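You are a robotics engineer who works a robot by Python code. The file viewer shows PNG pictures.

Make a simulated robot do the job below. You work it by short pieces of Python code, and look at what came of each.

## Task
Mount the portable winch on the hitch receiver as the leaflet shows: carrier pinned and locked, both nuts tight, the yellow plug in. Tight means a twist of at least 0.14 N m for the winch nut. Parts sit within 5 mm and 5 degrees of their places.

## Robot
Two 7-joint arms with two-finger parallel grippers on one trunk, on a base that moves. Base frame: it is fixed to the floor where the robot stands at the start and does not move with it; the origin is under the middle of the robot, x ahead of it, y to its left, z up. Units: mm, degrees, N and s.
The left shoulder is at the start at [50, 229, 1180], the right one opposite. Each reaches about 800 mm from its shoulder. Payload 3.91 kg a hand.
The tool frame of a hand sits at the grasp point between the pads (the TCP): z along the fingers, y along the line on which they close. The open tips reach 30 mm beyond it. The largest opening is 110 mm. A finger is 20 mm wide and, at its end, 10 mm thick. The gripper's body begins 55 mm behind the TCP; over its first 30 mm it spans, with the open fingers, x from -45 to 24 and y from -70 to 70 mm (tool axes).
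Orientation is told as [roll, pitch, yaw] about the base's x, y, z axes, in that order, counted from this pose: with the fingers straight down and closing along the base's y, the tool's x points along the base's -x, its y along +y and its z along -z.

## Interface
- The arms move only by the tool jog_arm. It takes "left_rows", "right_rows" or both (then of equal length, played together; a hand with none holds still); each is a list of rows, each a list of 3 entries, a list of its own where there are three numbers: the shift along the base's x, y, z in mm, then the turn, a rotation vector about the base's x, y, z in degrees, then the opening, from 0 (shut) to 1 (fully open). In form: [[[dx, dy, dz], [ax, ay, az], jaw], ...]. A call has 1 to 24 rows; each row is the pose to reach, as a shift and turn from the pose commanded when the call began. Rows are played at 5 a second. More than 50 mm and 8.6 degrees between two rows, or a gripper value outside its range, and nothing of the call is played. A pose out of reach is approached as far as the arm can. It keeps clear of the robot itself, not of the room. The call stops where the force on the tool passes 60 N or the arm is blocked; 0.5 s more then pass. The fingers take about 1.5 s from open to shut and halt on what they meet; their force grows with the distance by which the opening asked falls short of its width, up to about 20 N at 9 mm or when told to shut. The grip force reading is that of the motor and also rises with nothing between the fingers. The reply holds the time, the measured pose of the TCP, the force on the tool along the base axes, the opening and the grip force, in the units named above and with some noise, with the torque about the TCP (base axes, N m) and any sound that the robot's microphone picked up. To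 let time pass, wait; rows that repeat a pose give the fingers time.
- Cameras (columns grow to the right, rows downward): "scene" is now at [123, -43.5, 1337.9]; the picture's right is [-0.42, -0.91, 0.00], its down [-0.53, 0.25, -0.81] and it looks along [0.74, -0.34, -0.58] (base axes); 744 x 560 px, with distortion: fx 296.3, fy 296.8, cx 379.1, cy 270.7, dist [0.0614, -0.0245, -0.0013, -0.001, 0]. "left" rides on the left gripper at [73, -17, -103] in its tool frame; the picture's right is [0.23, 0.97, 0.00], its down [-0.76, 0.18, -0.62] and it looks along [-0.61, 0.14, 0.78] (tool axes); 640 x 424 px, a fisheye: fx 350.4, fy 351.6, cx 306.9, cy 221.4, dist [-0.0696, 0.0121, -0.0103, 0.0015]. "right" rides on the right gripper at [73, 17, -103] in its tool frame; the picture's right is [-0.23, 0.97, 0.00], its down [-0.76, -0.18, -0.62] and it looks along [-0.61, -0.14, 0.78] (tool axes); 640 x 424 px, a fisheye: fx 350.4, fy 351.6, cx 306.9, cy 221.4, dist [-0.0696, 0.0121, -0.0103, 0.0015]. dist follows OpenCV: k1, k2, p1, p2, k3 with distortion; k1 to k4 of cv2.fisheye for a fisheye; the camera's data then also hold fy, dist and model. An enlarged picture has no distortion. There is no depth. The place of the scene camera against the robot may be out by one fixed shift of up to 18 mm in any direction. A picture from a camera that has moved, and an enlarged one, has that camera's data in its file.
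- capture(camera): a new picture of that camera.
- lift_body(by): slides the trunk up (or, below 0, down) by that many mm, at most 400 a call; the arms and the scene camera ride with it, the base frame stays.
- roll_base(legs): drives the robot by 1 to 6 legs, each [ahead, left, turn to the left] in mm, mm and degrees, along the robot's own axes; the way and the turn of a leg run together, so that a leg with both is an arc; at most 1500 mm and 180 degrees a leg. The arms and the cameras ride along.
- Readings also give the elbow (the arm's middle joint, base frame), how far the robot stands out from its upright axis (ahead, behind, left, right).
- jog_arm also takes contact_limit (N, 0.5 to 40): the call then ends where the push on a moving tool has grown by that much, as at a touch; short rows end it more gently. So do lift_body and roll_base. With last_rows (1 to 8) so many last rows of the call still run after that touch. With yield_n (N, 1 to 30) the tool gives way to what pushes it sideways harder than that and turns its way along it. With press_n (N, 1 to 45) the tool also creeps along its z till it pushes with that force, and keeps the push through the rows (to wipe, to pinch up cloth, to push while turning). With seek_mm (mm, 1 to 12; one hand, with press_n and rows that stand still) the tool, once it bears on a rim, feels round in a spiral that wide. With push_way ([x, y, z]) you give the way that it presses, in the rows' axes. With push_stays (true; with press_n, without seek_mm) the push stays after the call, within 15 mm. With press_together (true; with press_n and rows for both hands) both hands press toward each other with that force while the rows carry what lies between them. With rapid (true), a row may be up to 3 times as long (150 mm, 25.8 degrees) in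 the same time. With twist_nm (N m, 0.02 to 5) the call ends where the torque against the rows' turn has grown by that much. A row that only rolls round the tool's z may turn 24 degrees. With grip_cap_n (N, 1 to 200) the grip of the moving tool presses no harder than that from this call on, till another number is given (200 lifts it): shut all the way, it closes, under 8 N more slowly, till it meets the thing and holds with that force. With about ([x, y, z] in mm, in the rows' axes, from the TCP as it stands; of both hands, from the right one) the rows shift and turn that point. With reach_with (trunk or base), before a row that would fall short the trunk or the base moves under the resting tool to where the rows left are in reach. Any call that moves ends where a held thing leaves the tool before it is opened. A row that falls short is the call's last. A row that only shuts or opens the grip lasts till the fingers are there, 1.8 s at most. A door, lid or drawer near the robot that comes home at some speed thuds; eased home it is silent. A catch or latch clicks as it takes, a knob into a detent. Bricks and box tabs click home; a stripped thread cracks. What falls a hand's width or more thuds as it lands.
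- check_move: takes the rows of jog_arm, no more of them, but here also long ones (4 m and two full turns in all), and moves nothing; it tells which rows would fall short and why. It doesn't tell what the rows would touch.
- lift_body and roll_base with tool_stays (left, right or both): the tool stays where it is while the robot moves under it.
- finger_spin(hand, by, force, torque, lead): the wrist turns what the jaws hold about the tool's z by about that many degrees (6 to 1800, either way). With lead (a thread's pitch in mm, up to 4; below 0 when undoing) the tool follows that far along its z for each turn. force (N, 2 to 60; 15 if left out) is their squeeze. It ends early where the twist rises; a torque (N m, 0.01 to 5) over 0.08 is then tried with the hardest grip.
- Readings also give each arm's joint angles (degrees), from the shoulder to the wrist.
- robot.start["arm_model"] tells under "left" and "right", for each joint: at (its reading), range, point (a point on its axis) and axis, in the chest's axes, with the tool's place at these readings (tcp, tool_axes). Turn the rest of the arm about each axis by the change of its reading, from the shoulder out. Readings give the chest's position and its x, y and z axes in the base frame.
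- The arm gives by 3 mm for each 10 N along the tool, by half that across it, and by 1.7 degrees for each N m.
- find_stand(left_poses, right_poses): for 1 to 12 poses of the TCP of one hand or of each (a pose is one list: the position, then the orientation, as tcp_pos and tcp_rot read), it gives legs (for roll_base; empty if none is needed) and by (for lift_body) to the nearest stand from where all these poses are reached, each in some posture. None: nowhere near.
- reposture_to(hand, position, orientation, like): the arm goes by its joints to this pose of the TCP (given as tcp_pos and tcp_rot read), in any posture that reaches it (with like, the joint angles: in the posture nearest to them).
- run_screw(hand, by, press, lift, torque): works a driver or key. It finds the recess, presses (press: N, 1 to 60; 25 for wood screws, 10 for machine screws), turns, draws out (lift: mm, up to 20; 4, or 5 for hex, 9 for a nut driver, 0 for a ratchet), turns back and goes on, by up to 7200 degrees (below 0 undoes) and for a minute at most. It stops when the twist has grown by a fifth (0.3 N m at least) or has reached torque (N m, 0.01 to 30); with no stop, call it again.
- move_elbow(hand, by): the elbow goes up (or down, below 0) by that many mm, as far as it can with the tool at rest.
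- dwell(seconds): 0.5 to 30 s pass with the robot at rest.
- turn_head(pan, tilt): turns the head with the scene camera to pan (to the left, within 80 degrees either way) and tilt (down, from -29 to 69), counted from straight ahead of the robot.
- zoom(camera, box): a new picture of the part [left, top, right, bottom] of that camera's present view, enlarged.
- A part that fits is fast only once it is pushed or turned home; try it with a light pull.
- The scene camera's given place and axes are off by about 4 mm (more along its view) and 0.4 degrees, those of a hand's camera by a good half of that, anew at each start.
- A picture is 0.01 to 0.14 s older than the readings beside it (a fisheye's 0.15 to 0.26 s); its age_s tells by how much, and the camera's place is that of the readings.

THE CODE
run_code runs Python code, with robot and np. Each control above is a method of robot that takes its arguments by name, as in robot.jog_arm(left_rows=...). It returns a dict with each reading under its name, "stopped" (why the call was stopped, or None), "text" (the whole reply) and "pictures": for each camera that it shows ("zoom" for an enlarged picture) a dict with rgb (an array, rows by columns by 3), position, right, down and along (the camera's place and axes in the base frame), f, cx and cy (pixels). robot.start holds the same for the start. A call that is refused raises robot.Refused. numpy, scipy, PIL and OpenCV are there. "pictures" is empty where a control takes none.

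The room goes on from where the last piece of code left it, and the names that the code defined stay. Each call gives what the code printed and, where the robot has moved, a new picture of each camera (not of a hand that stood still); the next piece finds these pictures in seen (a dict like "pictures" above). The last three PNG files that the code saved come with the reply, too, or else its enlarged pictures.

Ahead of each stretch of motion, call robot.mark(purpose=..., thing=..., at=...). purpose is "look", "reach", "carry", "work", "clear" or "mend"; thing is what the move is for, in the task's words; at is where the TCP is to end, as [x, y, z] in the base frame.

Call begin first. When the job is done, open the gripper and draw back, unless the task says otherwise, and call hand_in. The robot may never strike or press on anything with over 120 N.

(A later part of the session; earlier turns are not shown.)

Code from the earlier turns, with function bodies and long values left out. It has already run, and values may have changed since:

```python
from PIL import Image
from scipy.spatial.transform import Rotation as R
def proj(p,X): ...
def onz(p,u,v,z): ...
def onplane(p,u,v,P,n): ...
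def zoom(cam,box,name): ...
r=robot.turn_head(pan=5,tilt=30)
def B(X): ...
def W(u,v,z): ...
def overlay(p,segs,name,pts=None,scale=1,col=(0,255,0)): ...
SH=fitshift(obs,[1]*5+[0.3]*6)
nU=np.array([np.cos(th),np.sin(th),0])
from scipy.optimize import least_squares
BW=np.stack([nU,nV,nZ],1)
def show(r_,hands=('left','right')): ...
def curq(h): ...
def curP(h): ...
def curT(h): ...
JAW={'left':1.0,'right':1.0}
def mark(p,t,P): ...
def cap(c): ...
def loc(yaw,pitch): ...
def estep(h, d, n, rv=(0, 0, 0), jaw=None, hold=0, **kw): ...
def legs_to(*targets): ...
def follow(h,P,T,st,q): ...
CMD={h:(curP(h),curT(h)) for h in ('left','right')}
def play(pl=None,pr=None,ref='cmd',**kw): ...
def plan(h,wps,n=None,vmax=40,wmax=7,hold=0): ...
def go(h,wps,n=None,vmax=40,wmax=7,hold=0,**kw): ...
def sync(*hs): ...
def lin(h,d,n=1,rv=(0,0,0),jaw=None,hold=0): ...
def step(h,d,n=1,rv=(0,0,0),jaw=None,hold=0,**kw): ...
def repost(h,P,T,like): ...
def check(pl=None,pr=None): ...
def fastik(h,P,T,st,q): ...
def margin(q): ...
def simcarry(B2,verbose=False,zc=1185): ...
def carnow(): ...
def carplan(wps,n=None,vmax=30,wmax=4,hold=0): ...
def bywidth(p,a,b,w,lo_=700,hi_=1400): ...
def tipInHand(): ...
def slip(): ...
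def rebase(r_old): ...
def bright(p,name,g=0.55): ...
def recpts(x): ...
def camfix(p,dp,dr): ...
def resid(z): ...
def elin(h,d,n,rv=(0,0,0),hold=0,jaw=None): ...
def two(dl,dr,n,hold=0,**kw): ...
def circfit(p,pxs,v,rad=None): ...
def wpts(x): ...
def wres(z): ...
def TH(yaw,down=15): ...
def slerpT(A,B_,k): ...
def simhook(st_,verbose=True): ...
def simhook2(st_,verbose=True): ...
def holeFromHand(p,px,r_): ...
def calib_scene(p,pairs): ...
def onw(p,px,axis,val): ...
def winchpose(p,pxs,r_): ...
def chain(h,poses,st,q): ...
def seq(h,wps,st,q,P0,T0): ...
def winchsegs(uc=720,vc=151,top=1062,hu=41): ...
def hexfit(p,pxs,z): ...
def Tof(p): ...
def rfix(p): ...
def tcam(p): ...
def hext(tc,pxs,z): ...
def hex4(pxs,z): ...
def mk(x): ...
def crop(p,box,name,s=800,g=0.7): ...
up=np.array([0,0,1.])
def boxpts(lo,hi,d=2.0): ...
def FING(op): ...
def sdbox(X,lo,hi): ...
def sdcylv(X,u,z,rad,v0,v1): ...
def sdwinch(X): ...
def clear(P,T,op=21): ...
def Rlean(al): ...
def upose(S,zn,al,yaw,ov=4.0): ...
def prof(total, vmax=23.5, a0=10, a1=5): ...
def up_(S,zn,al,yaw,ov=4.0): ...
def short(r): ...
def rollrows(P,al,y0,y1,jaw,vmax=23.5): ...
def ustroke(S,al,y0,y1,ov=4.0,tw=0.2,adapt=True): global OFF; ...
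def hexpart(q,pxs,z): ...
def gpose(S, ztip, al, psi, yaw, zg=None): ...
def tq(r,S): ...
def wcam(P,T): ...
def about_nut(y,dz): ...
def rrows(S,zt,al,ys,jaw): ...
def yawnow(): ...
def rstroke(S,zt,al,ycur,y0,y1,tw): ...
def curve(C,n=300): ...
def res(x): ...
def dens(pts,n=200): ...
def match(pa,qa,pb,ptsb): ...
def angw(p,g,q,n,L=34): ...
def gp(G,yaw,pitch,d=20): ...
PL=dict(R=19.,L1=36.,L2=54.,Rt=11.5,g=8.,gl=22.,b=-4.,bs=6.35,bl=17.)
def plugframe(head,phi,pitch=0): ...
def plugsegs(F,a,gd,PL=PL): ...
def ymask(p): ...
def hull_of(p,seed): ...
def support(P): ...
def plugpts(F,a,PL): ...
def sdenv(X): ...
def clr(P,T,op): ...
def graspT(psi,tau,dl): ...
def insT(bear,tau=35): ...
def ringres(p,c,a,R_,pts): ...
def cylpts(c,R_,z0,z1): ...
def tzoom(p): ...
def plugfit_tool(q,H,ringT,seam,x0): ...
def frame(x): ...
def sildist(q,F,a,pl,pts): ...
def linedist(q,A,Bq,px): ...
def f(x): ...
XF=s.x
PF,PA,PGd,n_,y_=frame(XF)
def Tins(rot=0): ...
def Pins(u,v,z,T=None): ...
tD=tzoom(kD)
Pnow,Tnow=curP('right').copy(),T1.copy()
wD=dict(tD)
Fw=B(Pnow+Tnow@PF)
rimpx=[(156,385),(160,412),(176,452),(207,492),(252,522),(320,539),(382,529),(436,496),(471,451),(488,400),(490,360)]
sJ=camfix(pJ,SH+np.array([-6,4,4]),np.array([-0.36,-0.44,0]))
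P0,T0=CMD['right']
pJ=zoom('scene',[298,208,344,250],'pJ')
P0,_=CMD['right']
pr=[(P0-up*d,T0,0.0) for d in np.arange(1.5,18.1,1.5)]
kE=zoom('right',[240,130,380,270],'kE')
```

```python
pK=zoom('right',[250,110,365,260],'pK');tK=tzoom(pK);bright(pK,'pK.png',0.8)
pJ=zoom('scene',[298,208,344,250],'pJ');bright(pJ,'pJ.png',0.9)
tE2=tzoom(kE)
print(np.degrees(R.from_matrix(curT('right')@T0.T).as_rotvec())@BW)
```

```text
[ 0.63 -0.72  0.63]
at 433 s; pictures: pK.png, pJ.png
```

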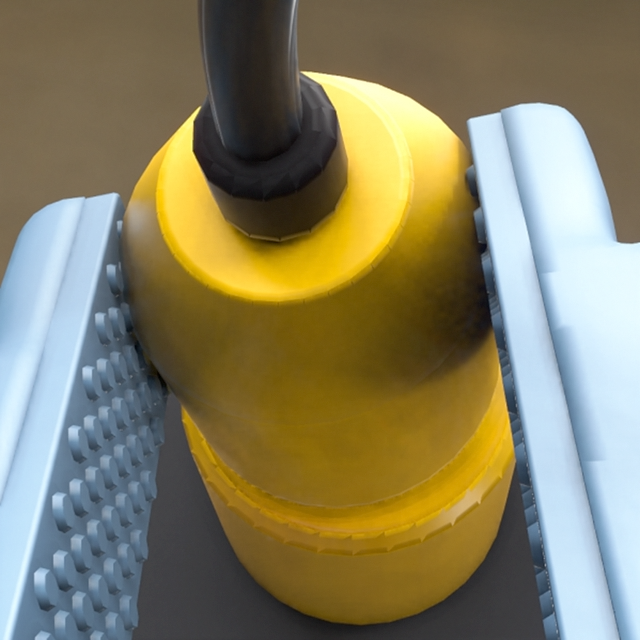

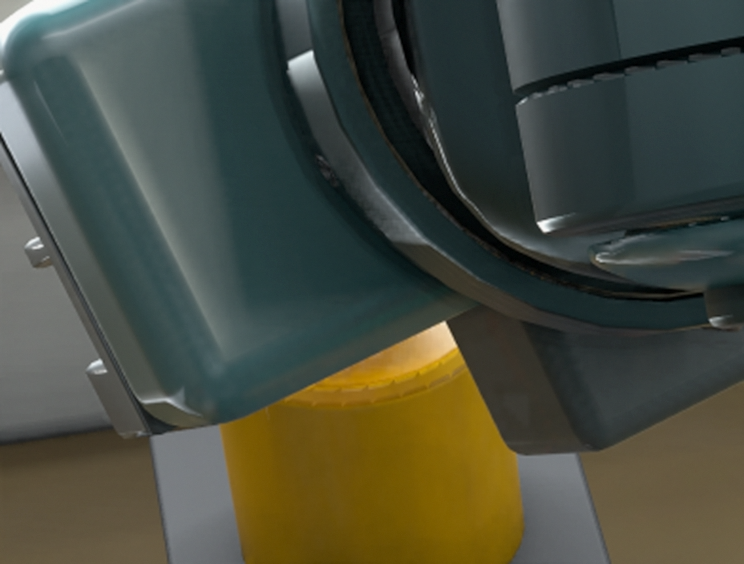

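```python
outK=np.array([(121,245),(124,210),(140,177),(170,140),(345,77),(400,95),(440,118),(465,142),(497,385),(487,412),(462,452),(420,484),(370,503),(325,507),(280,500),(240,477),(205,442),(175,398)],float)
RTK=[(160,170),(158,215),(178,260),(220,292),(280,303),(340,290),(390,250),(412,190),(402,130),(365,92)]
SMK=[(245,420),(300,428),(360,420)]
def f(x):
    F,a,gd,n,yv=frame(np.r_[x,70])
    return sildist(tK,F,a,PL,outK)+ringres(tK,F-a*PL['L2'],a,PL['Rt']-0.3,RTK)
s=least_squares(f,XF[:5],loss='soft_l1',f_scale=2);print(s.x.round(2),np.abs(s.fun).max(),np.sqrt(np.diag(np.linalg.inv(s.jac.T@s.jac))).round(2)*2)
F2,A2,_,_,_=frame(np.r_[s.x,70])
Pnow,Tnow=curP('right').copy(),curT('right').copy()
print('plug axis in bench',(Tnow@A2)@BW,'with cmd T',(T0@A2)@BW,'face',B(Pnow+Tnow@F2))
wK=dict(tK);wK['position']=Pnow+Tnow@tK['position']
for k in ('right','down','along'): wK[k]=Tnow@np.array(tK[k])
rimpx=[(182,420),(195,460),(225,505),(270,538),(320,553),(385,552),(445,527),(490,485),(512,440)]
for z in (1006.5,1007.5,1008.5):
    rim=np.array([B(onz(wK,*q,z-1.5))[:2] for q in rimpx]);A=np.c_[2*rim,np.ones(len(rim))];s_=np.linalg.lstsq(A,(rim**2).sum(1),rcond=None)[0]
    print(z,'socket',s_[:2].round(2),np.sqrt(s_[2]+s_[:2]@s_[:2]).round(2))
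overlay(tK,plugsegs(F2,A2,PGd,PL),'o1.png')
print('crossing',F2-A2*F2[0]/A2[0],F2[0]/A2[0])
```

```text
[-18.88  -1.    35.68  35.45  -3.3 ] 2.7841531428472877 [0.28 0.14 0.36 0.28 0.24]
plug axis in bench [ 0.05 -0.06 -1.  ] with cmd T [ 0.04 -0.07 -1.  ] face [ 977.85  156.64 1017.2 ]
1006.5 socket [978.39 156.16] 21.01
1007.5 socket [978.02 156.05] 20.88
1008.5 socket [977.64 155.94] 20.76
crossing [ 0.    0.33 22.24] 23.20947451250886
at 433 s; pictures: o1.png
```

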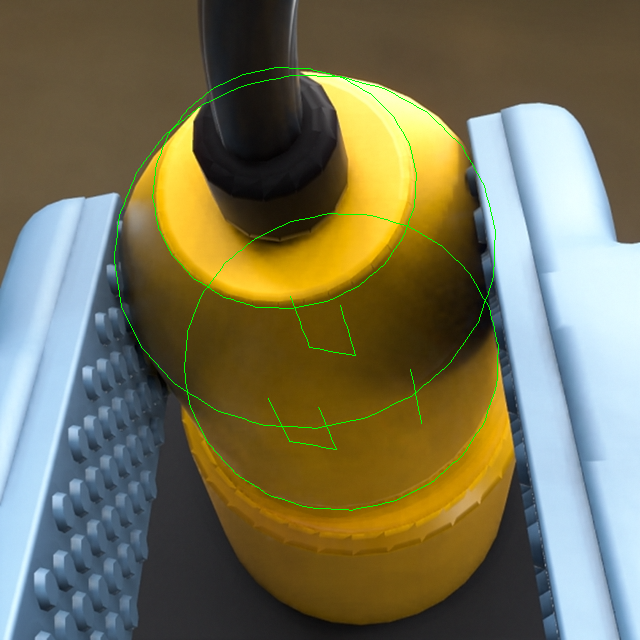

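```python
P0,_=CMD['right'];T0c=T0.copy();CMD['right']=(P0,T0c)
KT=np.array([-9.,0,29.]);T3=insT(197,35)
print(np.degrees(R.from_matrix(T3@T0c.T).as_rotvec())@BW,'corner now',B(P0+T0c@KT))
# the commanded pose still lies on the line of the push (v about 2 mm less than the reading)
OFFP=BW@np.array([0,1.8,0])
Kg=W(978.2,154.6,1063)+OFFP
P3=Kg-T3@KT
mark('work','yellow plug',P3-up*12)
pr=[(P0,T0c,0.41)]+plan('right',[(P3,T3,0.41)],vmax=9,wmax=3,hold=1)
pr=[(p[0],p[1],0.41) for p in pr]
play(pr=pr);print(short(r),B(curP('right')+T3@KT))
pK=zoom('right',[250,130,370,280],'pK');tK=tzoom(pK);bright(pK,'pK.png',0.8)
pJ=zoom('scene',[298,208,344,250],'pJ');bright(pJ,'pJ.png',0.9)
```

```text
[ 7.57  2.6  -1.74] corner now [ 977.37  156.73 1028.88]
t435.4 B[ 962.7  148.1 1085.5] F[ 1.4 -0.1  0. ] M[0.04 0.01 0.03] open 44.8 gf 0.1 q7 -106  [ 980.5   153.58 1061.49]
at 435 s; pictures: scene, right, pK.png, pJ.png
```

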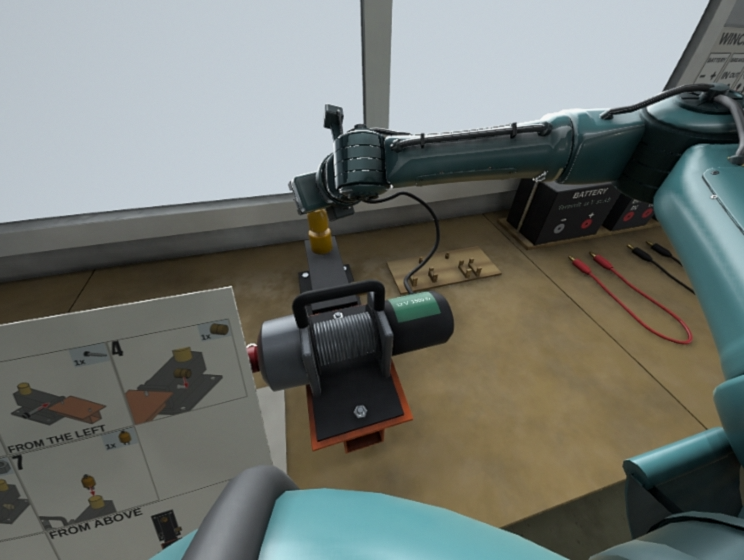

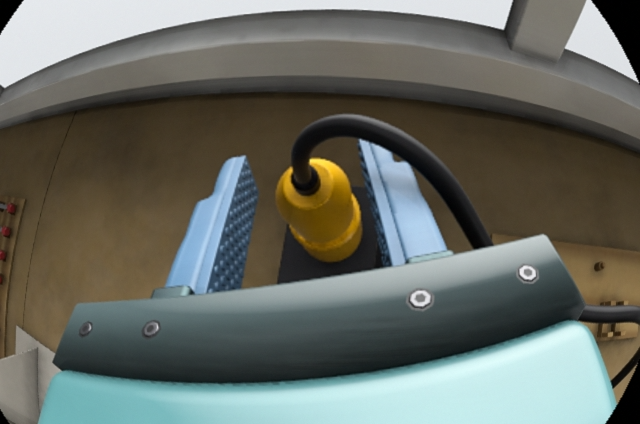

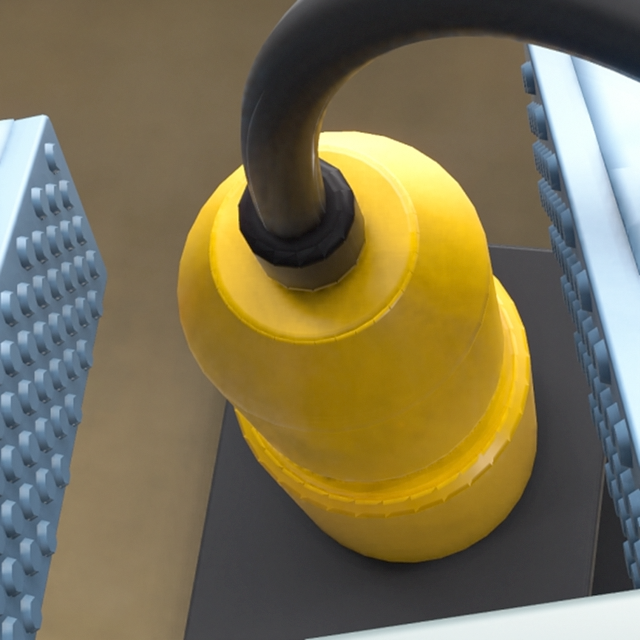

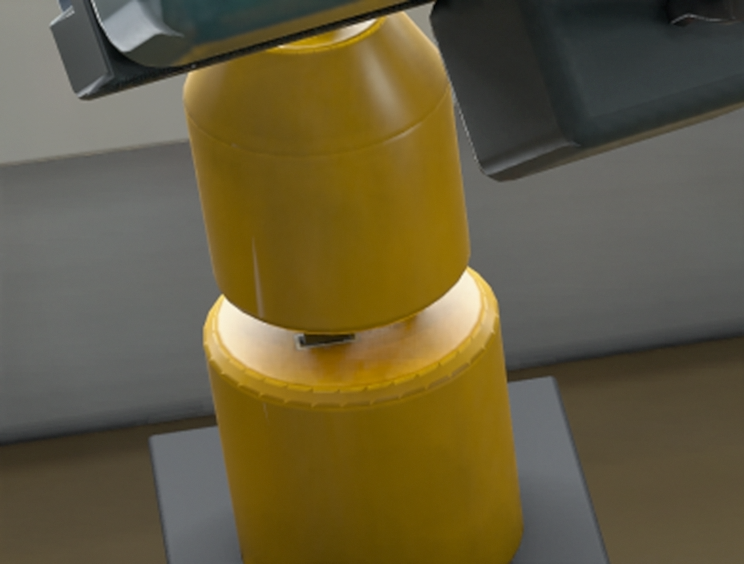

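```python
outK=np.array([(177,285),(181,250),(200,210),(230,178),(355,133),(400,147),(440,172),(472,210),(490,255),(502,345),(497,390),(475,432),(440,462),(395,478),(345,480),(300,468),(268,445),(215,380),(190,340)],float)
RTK=[(213,230),(213,275),(235,315),(275,338),(320,343),(365,328),(400,292),(418,240),(410,195),(380,162),(335,147)]
def f(x):
    F,a,gd,n,yv=frame(np.r_[x,70])
    return sildist(tK,F,a,PL,outK)+ringres(tK,F-a*PL['L2'],a,PL['Rt']-0.3,RTK)
s=least_squares(f,[-46,0,54,35,0],loss='soft_l1',f_scale=2);print(s.x.round(2),np.abs(s.fun).max())
F2,A2,_,_,_=frame(np.r_[s.x,70]);Pnow=curP('right')
print('axis',(T3@A2)@BW,'face',B(Pnow+T3@F2),'shoulder',B(Pnow+T3@(F2-A2*PL['L2'])),'corner',B(Pnow+T3@KT))
print('shoulder - corner',(T3@(F2-A2*PL['L2']-KT))@BW)
sJ=camfix(pJ,SH+np.array([-6,4,4]),np.array([-0.36,-0.44,0]))
Hs=onz(sJ,326,338.5,1007.5);Cs=Hs+BW@np.array([6.4,-4.2,0])
for gap in (7,9,11): print(gap,proj(sJ,np.array([Cs+BW@np.array([-17.8,0,gap]),Cs+BW@np.array([-18.3,0,gap+30.8]),Cs+BW@np.array([-11.5,0,gap+43.3])])).round())
```

```text
[-45.28  -1.47  53.96  36.19  -0.52] 4.907546601093642
axis [ 0.02  0.01 -1.  ] face [ 979.72  154.88 1017.46] shoulder [ 978.98  154.24 1060.77] corner [ 980.5   153.58 1061.49]
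shoulder - corner [-1.52  0.66 -0.72]
7 [[358. 337.]
 [329. 150.]
 [311.  45.]]
9 [[356. 325.]
 [327. 138.]
 [309.  31.]]
11 [[354. 313.]
 [325. 125.]
 [307.  18.]]
at 435 s; pictures: none, as the robot has not moved
```

```python
P0,T0=CMD['right'];P1=P0+BW@np.array([-0.8,0.5,0])
play(pr=[(P1,T0,0.3),(P1,T0,0.0),(P1,T0,0.0)]);print(short(r))
z_start=curP('right')[2]
if r['right_opening']<15:
    pr=[(P1-up*d,T0,0.0) for d in np.arange(2,34.1,2)]
    play(pr=pr,contact_limit=32);print(short(r),'sank',z_start-curP('right')[2]);print([l for l in r['text'].split('\n') if not (l.startswith('left') or l.startswith('right'))])
pK=zoom('right',[250,130,370,280],'pK');bright(pK,'pK.png',0.8)
pJ=zoom('scene',[298,208,344,250],'pJ');bright(pJ,'pJ.png',0.9)
```

```text
t436.8 B[ 960.4  149.3 1085.5] F[ 0.6 -0.3  0.1] M[-0.01  0.03  0.07] open 10.5 gf 19.7 q7 -106 
t440.4 B[ 959.8  148.8 1071.5] F[ 0.2 -0.4 31.9] M[ 0.12 -0.59 -0.06] open 11.0 gf 19.6 q7 -102  sank 14.0
['t: 440.4', 'trunk travel left (down, up): [-394.0, 109.0]', 'robot x, y, heading: [411.3, 102.8, -15.0]', 'stands out: [619.0, 295.0, 583.0, 437.0]', 'chest position: [411.7, 103.1, 1173.2]', 'chest axes: [[0.9665, -0.2566, 0.0032], [0.2566, 0.9665, -0.0001], [-0.0031, 0.0009, 1.0]]', 'head pan, tilt: [-14.9, 42.0]', 'heard: snap']
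at 440 s; pictures: scene, right, pK.png, pJ.png
```

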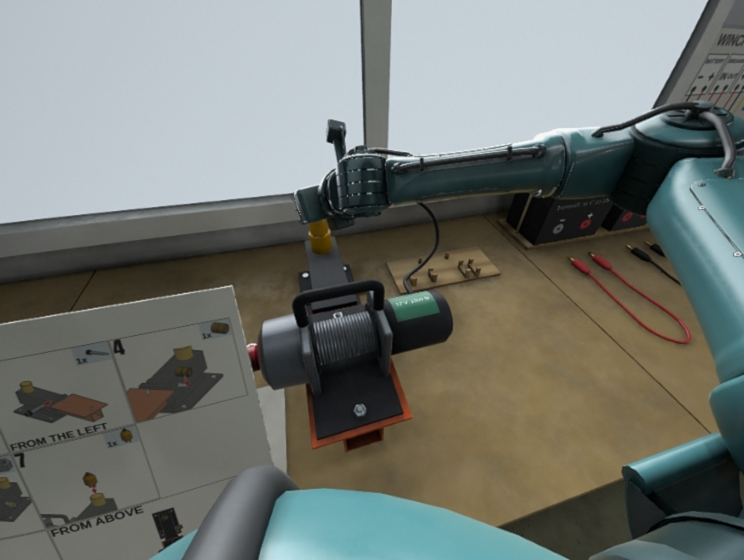

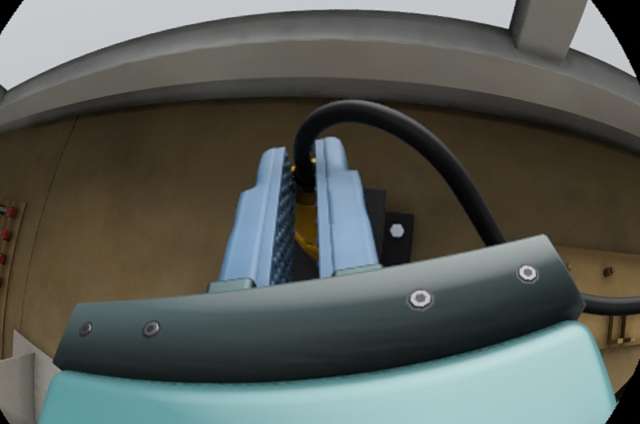

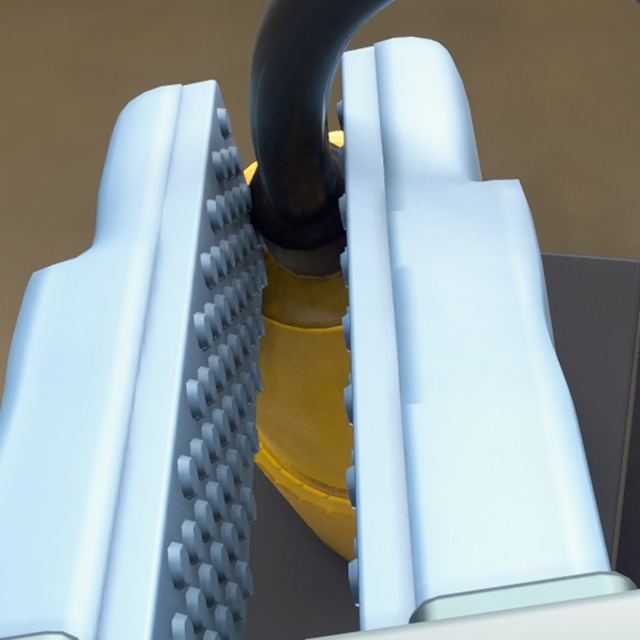

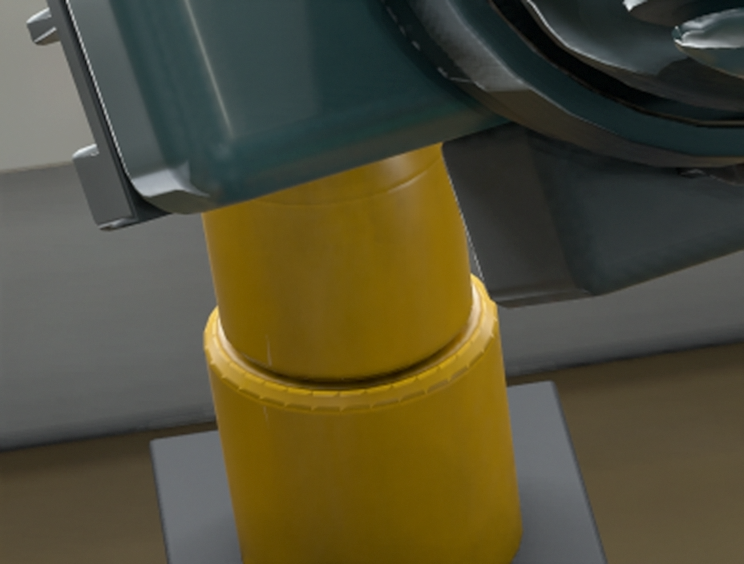

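```python
play(pr=elin('right',(0,0,22.5),7,hold=3));print(short(r),np.array(r['right_mean force'])@BW,[l for l in r['text'].split('\n') if 'heard' in l])
pJ=zoom('scene',[298,208,344,250],'pJ');bright(pJ,'pJ.png',0.9)
```

```text
t442.5 B[ 961.5  148.6 1074.2] F[3.  1.2 0.9] M[ 0.09 -0.19  0.03] open 10.6 gf 20.5 q7 -105  [2.85 1.45 0.91] []
at 443 s; pictures: scene, pJ.png
```

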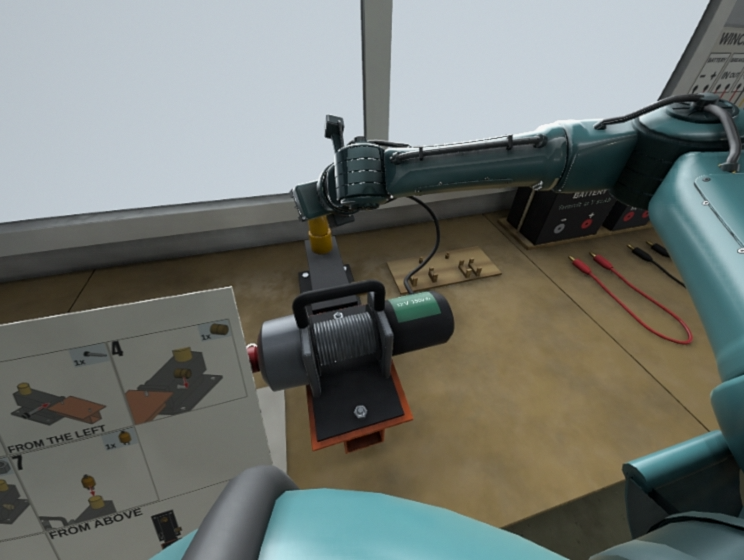

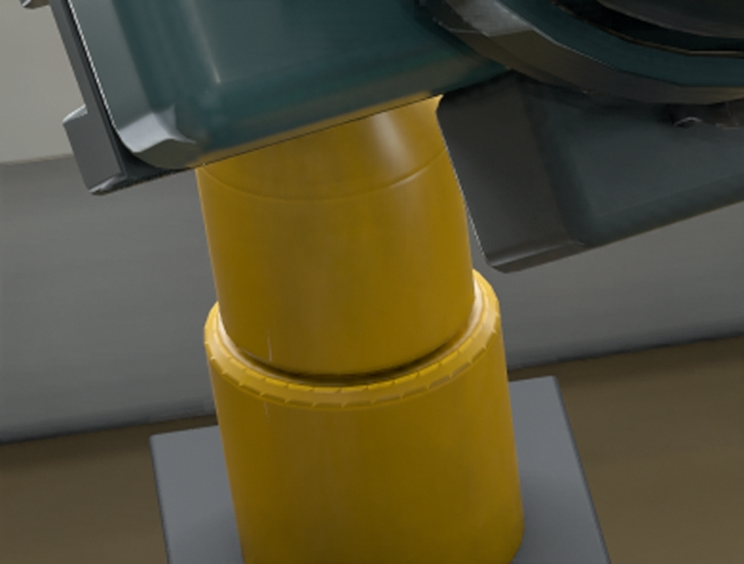

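```python
play(pr=elin('right',(0.5,0.3,3.5),2,hold=4));Fz=(np.array(r['right_mean force'])@BW)[2];print(short(r),Fz)
pJ=zoom('scene',[298,208,344,250],'pJ');bright(pJ,'pJ.png',0.9)
if Fz<-2 and curP('right')[2]<1076.8:
    P0,T0=CMD['right'];Pend=W(790,-20,1185);mark('clear','yellow plug',Pend)
    play(pr=[(P0-up*3,T0,0.0),(P0-up*3,T0,0.36)]);sync('right');JAW['right']=0.36
    P0,T0=CMD['right']
    pr=plan('right',[(P0-T0[:,2]*60,T0,0.4),(W(850,80,1165),insT(192,42),0.55),(Pend,insT(185,50),0.7)],vmax=34)
    print(len(pr),check(pr=pr),min(min(x[0] for x in clr(P,T,60)) for P,T,_ in pr))
    play(pr=pr);show(r)
    fA=zoom('scene',[230,170,480,460],'fA');bright(fA,'fA.png',0.7)
```

```text
t443.8 B[ 961.9  148.8 1074.6] F[-1.   0.2 -2.2] M[-0.    0.13  0.  ] open 10.6 gf 19.8 q7 -106  -0.59
at 444 s; pictures: scene, pJ.png
```

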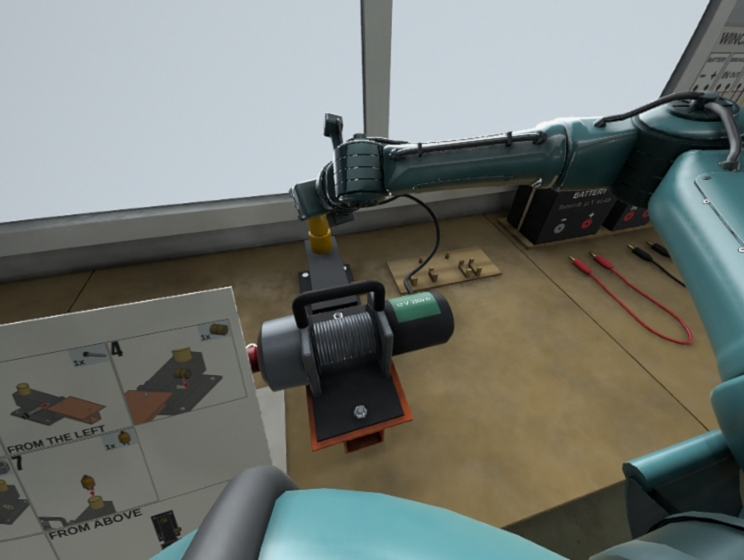

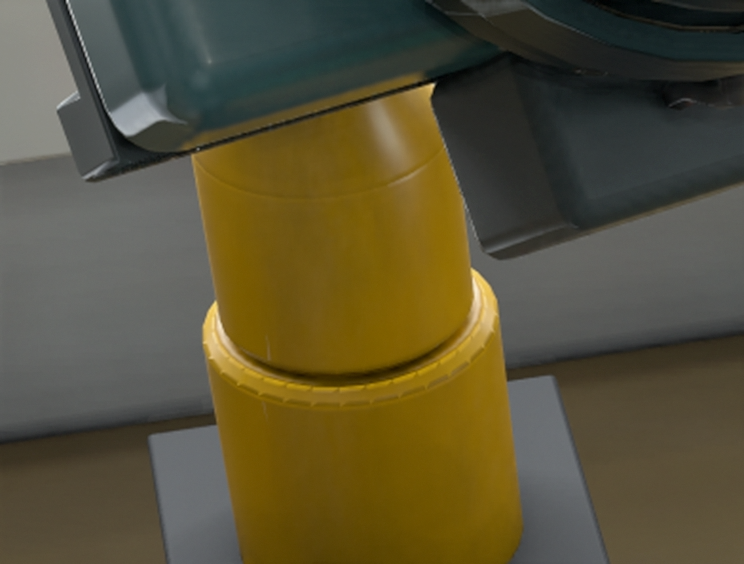

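```python
play(pr=elin('right',(0,0,3),2,hold=5));Fz=(np.array(r['right_mean force'])@BW)[2];print(short(r),Fz)
pJ=zoom('scene',[298,208,344,250],'pJ');bright(pJ,'pJ.png',0.9)
if Fz<-2.5 and curP('right')[2]<1077:
    P0,T0=CMD['right'];Pend=W(790,-20,1185);mark('clear','yellow plug',Pend)
    play(pr=[(P0-up*4,T0,0.0),(P0-up*4,T0,0.36)]);sync('right');JAW['right']=0.36
    P0,T0=CMD['right']
    pr=plan('right',[(P0-T0[:,2]*60,T0,0.4),(W(850,80,1165),insT(192,42),0.55),(Pend,insT(185,50),0.7)],vmax=34)
    print(len(pr),check(pr=pr),min(min(x[0] for x in clr(P,T,60)) for P,T,_ in pr))
    play(pr=pr);show(r)
    fA=zoom('scene',[230,170,480,460],'fA');bright(fA,'fA.png',0.7)
```

```text
t445.3 B[ 961.9  149.6 1076.3] F[-1.1 -1.3 -9.6] M[-0.08  0.33 -0.02] open 10.6 gf 19.9 q7 -106  -8.96
11 every row is in reach 52.1
stopped: None t 449.4
left B [ 593.48  675.62 1116.7 ] rot [  0.2  -0.1 -59.8] F [ 0.49 -0.29  0.5 ] M [ 0.   -0.01 -0.04] open 46.2 gf 0.0 q [ 95. 112. -65. 124. -74. 115. 135.] elb [ 324.  726. 1174.] [286, 226, 185]
right B [ 790.32  -20.31 1185.1 ] rot [  -0.2   39.9 -175.1] F [-0.43 -0.32 -0.6 ] M [0.03 0.01 0.01] open 77.0 gf 0.0 q [ 125.   65.  -92.  131.   85.  -83. -117.] elb [ 549. -299. 1262.] [400, 353, 323]
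base [ 371.75  203.81 1174.7 ] -0.3000000000000007 head [-14.9, 42.0]
at 449 s; pictures: scene, right, pJ.png, fA.png
```

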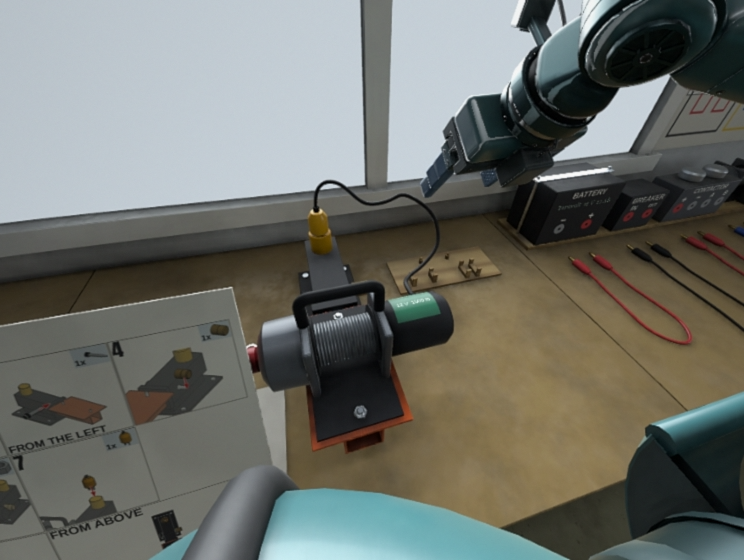

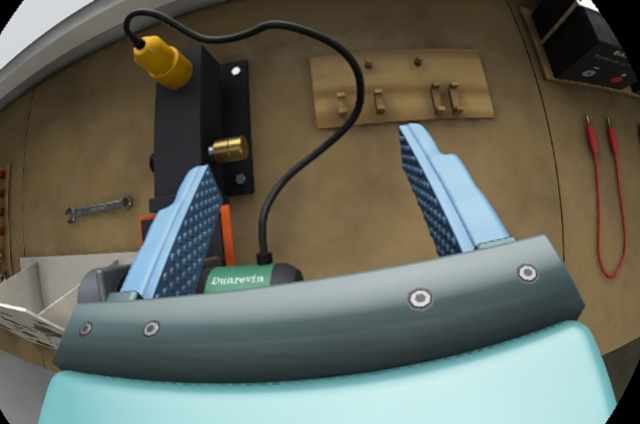

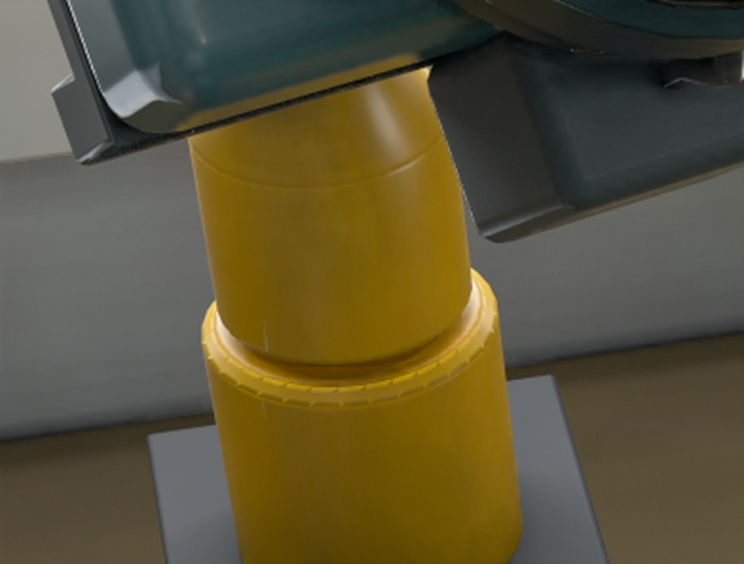

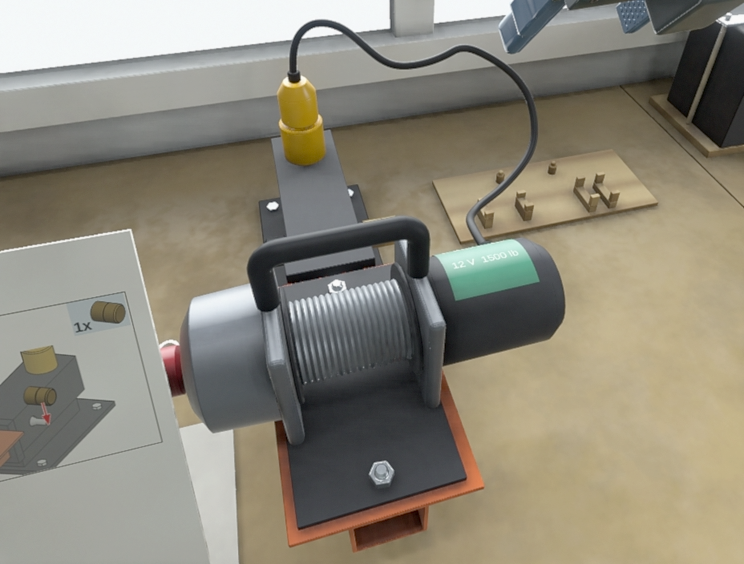

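```python
fP=zoom('scene',[298,208,344,250],'fP');bright(fP,'fP.png',0.9)
fQ=zoom('right',[120,15,215,110],'fQ');bright(fQ,'fQ.png',0.8)
fR=zoom('right',[130,100,270,240],'fR');bright(fR,'fR.png',0.55)
```

```text
at 449 s; pictures: fP.png, fQ.png, fR.png
```

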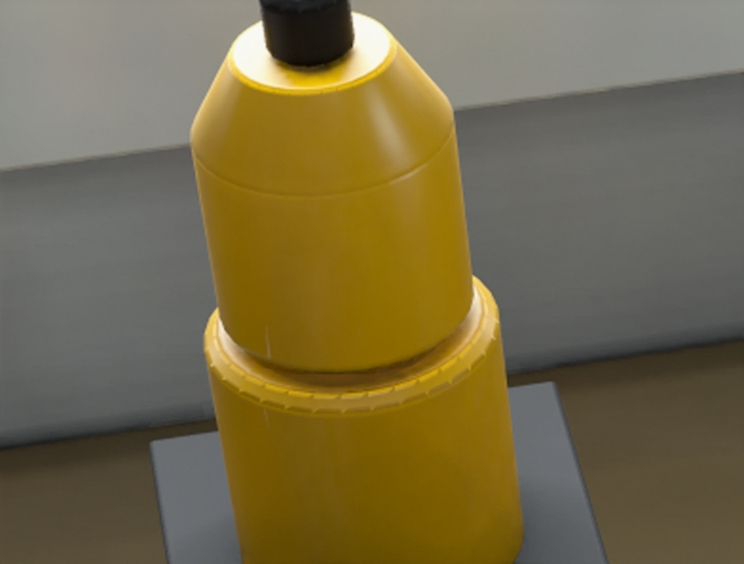

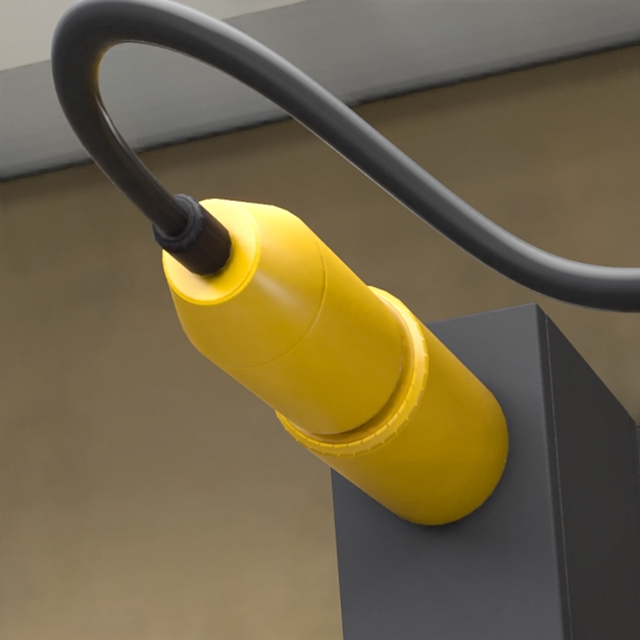

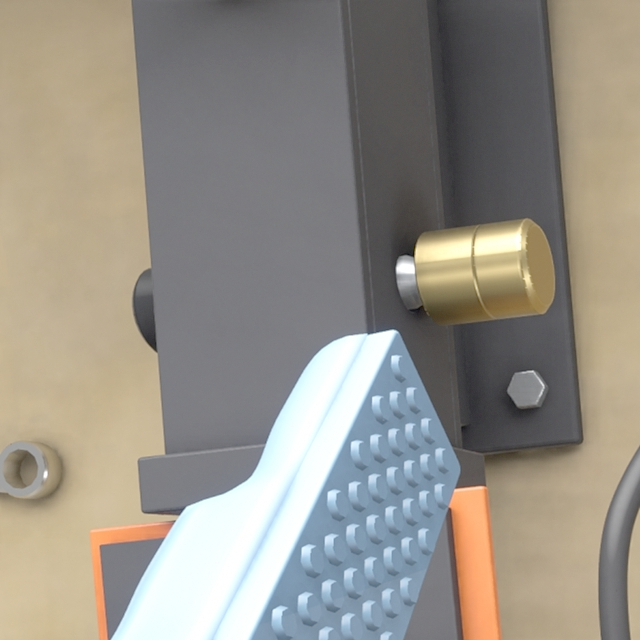

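```python
P3=W(961.4,148.8,1078);mark('mend','yellow plug',P3-up*4)
pr=plan('right',[(W(855,88,1160),insT(193,40),0.45),(P3-T3[:,2]*55,T3,0.34),(P3,T3,0.3)],vmax=30,hold=1)
print(len(pr),check(pr=pr))
play(pr=pr);print(short(r))
pK=zoom('right',[250,130,370,280],'pK');bright(pK,'pK.png',0.8)
```

```text
13 every row is in reach
t452.4 B[ 960.7  149.3 1077.4] F[ 0.2  0.1 -0.3] M[ 0.01 -0.02 -0.01] open 32.3 gf 0.1 q7 -105
at 452 s; pictures: scene, right, pK.png
```

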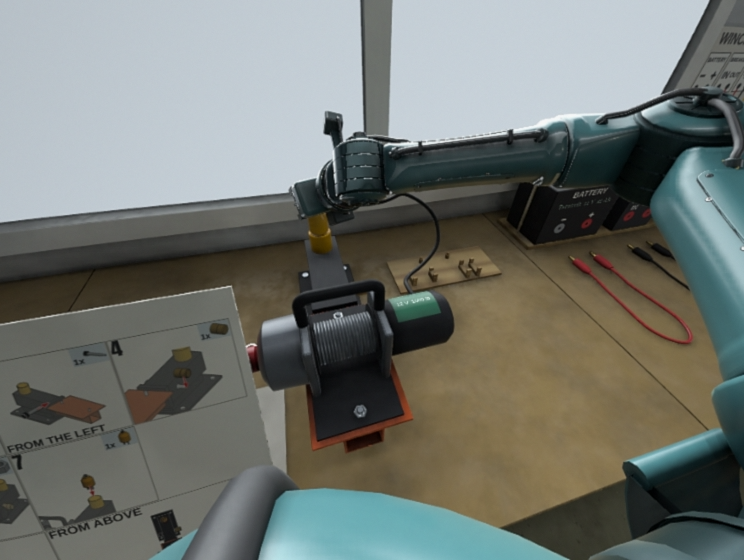

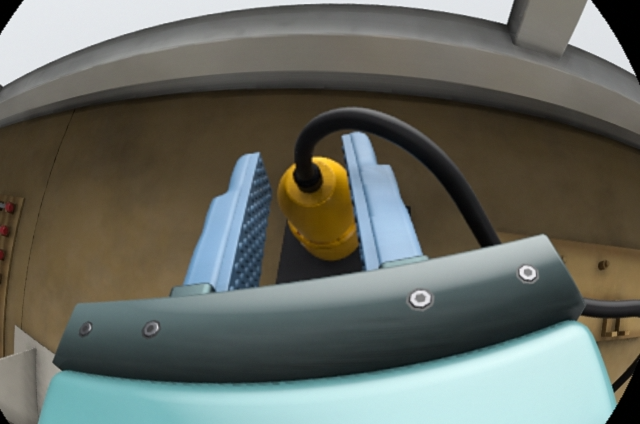

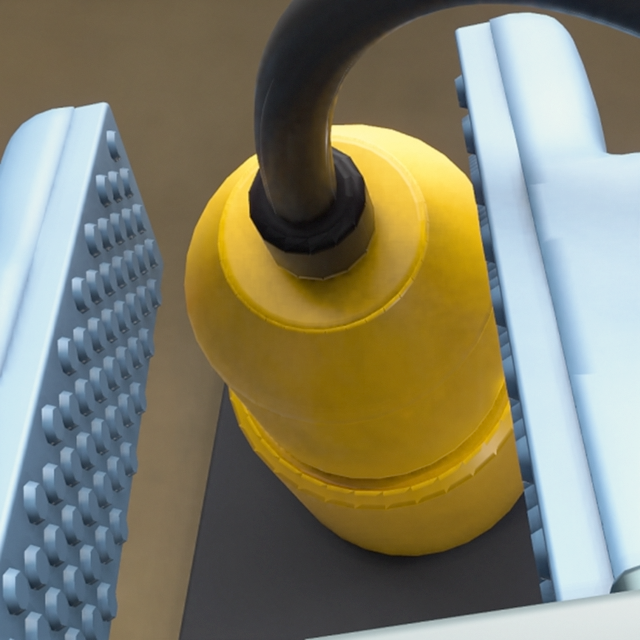

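```python
P0,T0=CMD['right'];P1=P0+BW@np.array([0.3,-0.7,0])
mark('work','yellow plug',P1-up*4)
play(pr=[(P1,T0,0.2),(P1,T0,0.0),(P1,T0,0.0)]);print(short(r))
z_start=curP('right')[2]
play(pr=[(P1-up*d,T0,0.0) for d in list(np.arange(2,24.1,2))+[24,24]],contact_limit=38);print(short(r),'sank',z_start-curP('right')[2],[l for l in r['text'].split('\n') if 'heard' in l])
pJ=zoom('scene',[298,208,344,250],'pJ');bright(pJ,'pJ.png',0.9)
```

```text
t453.6 B[ 961.5  149.  1077.2] F[-0.7 -0.6 -0.5] M[-0.03  0.03  0.  ] open 10.7 gf 20.1 q7 -105 
t456.6 B[ 959.4  148.7 1072.5] F[-2.6 -0.3 27.5] M[ 0.16 -0.51 -0.06] open 10.7 gf 20.6 q7 -103  sank 4.7000000000000455 []
at 457 s; pictures: scene, right, pJ.png
```

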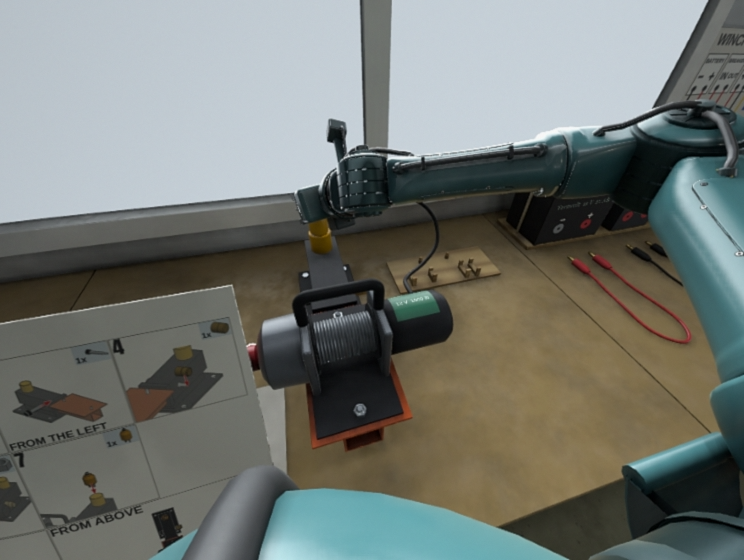

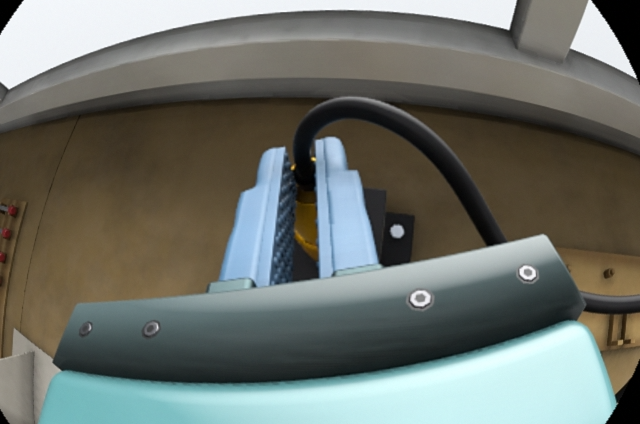

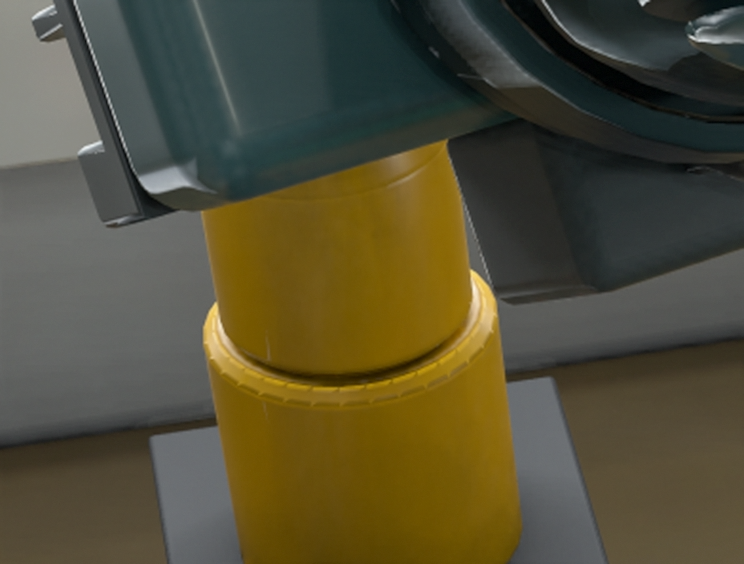

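```python
Pend=W(790,-20,1185);mark('clear','yellow plug',Pend)
pr=elin('right',(0,0,17.5),5);pr+=[(pr[-1][0],pr[-1][1],0.0),(pr[-1][0],pr[-1][1],0.36)]
play(pr=pr);print(short(r))
sync('right');JAW['right']=0.36
P0,T0=CMD['right']
pr=plan('right',[(P0-T0[:,2]*60,T0,0.4),(W(850,80,1165),insT(192,42),0.6),(Pend,insT(185,50),0.8)],vmax=34,hold=1)
play(pr=pr);show(r)
fP=zoom('scene',[298,208,344,250],'fP');bright(fP,'fP.png',0.9)
fQ=zoom('right',[120,15,215,110],'fQ');bright(fQ,'fQ.png',0.8)
fA=zoom('scene',[230,170,480,460],'fA');bright(fA,'fA.png',0.7)
```

```text
t458.5 B[ 963.3  148.1 1071.1] F[-1.1 -0.3 -0.1] M[-0.    0.01  0.  ] open 39.6 gf 0.0 q7 -105 
stopped: None t 461.5
left B [ 594.33  675.94 1117.1 ] rot [  0.4  -0.2 -59.6] F [-0.79 -0.93 -0.6 ] M [ 0.01  0.   -0.02] open 46.2 gf 0.0 q [ 95. 112. -65. 124. -74. 115. 135.] elb [ 327.  727. 1172.] [285, 225, 184]
right B [ 787.77  -20.05 1184.4 ] rot [   0.3   39.7 -175.1] F [ 0.18 -0.68 -0.1 ] M [ 0.01 -0.02  0.  ] open 88.0 gf 0.0 q [ 125.   64.  -92.  131.   85.  -84. -117.] elb [ 549. -301. 1258.] [400, 354, 324]
base [ 371.75  203.81 1173.4 ] -0.3000000000000007 head [-14.9, 41.9]
at 462 s; pictures: scene, right, fP.png, fQ.png, fA.png
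```

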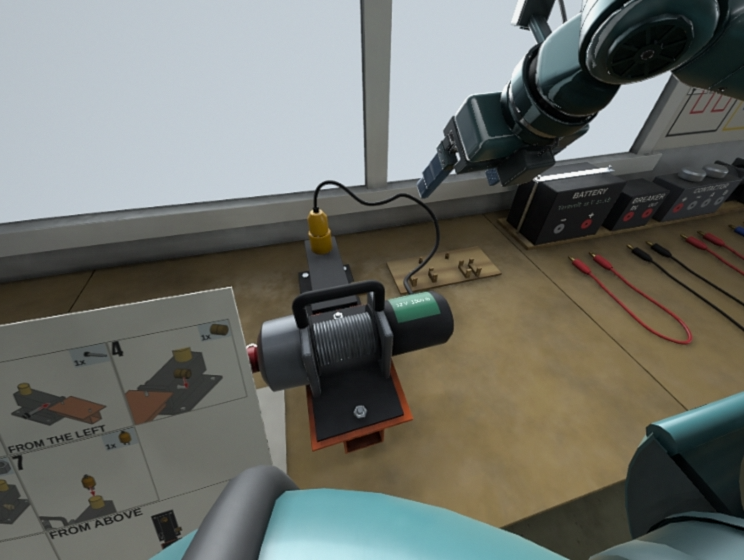

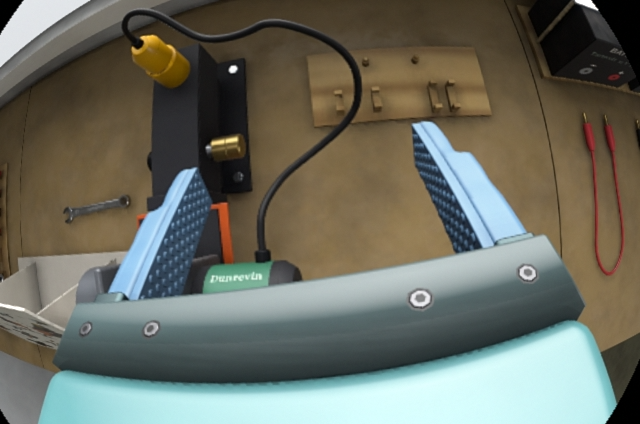

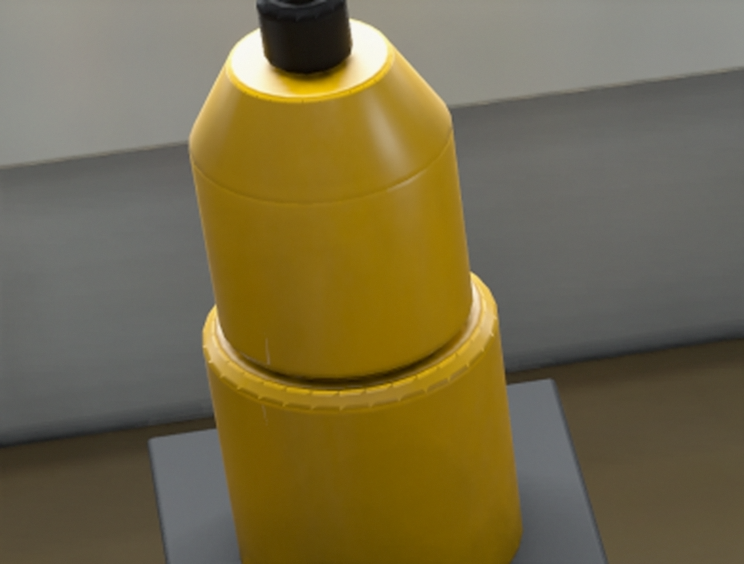

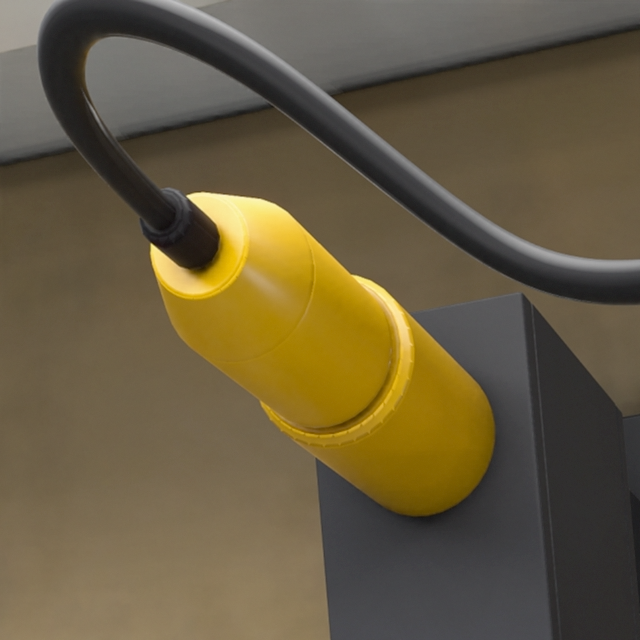

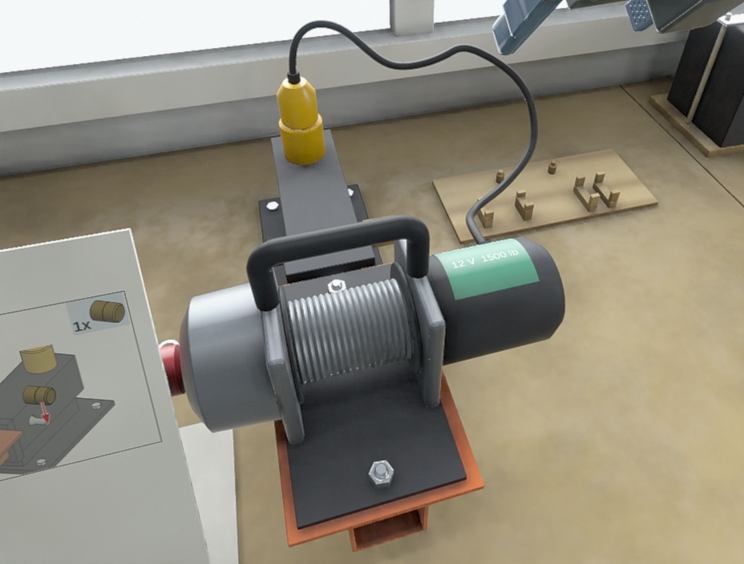

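```python
fN=zoom('scene',[338,394,384,429],'fN');bright(fN,'fN.png',0.7)
fM=zoom('scene',[315,298,361,333],'fM');bright(fM,'fM.png',0.7)
p0=robot.start['pictures']['scene'];ps=cap('scene')
im=Image.new('RGB',(1488,560));im.paste(Image.fromarray(p0['rgb']),(0,0));im.paste(Image.fromarray(ps['rgb']),(744,0));im.save('cmp.png')
q=camfix(ps,SH+np.array([-6,4,4]),np.array([-0.36,-0.44,0]));print('leaflet top right now',B(onz(q,233,287,1127)).round(1))
q0=camfix(p0,SH+np.array([-6,4,4]),np.array([-0.36,-0.44,0]));print('would be at start px',proj(q0,np.array([onz(q,233,287,1127),onz(q,233,287,1127)-BW@np.array([0,41,0])])).round(1))
```

```text
leaflet top right now [ 727.2  251.4 1127. ]
would be at start px [[181.6 200. ]
 [205.2 198.9]]
at 462 s; pictures: fN.png, fM.png, cmp.png
```

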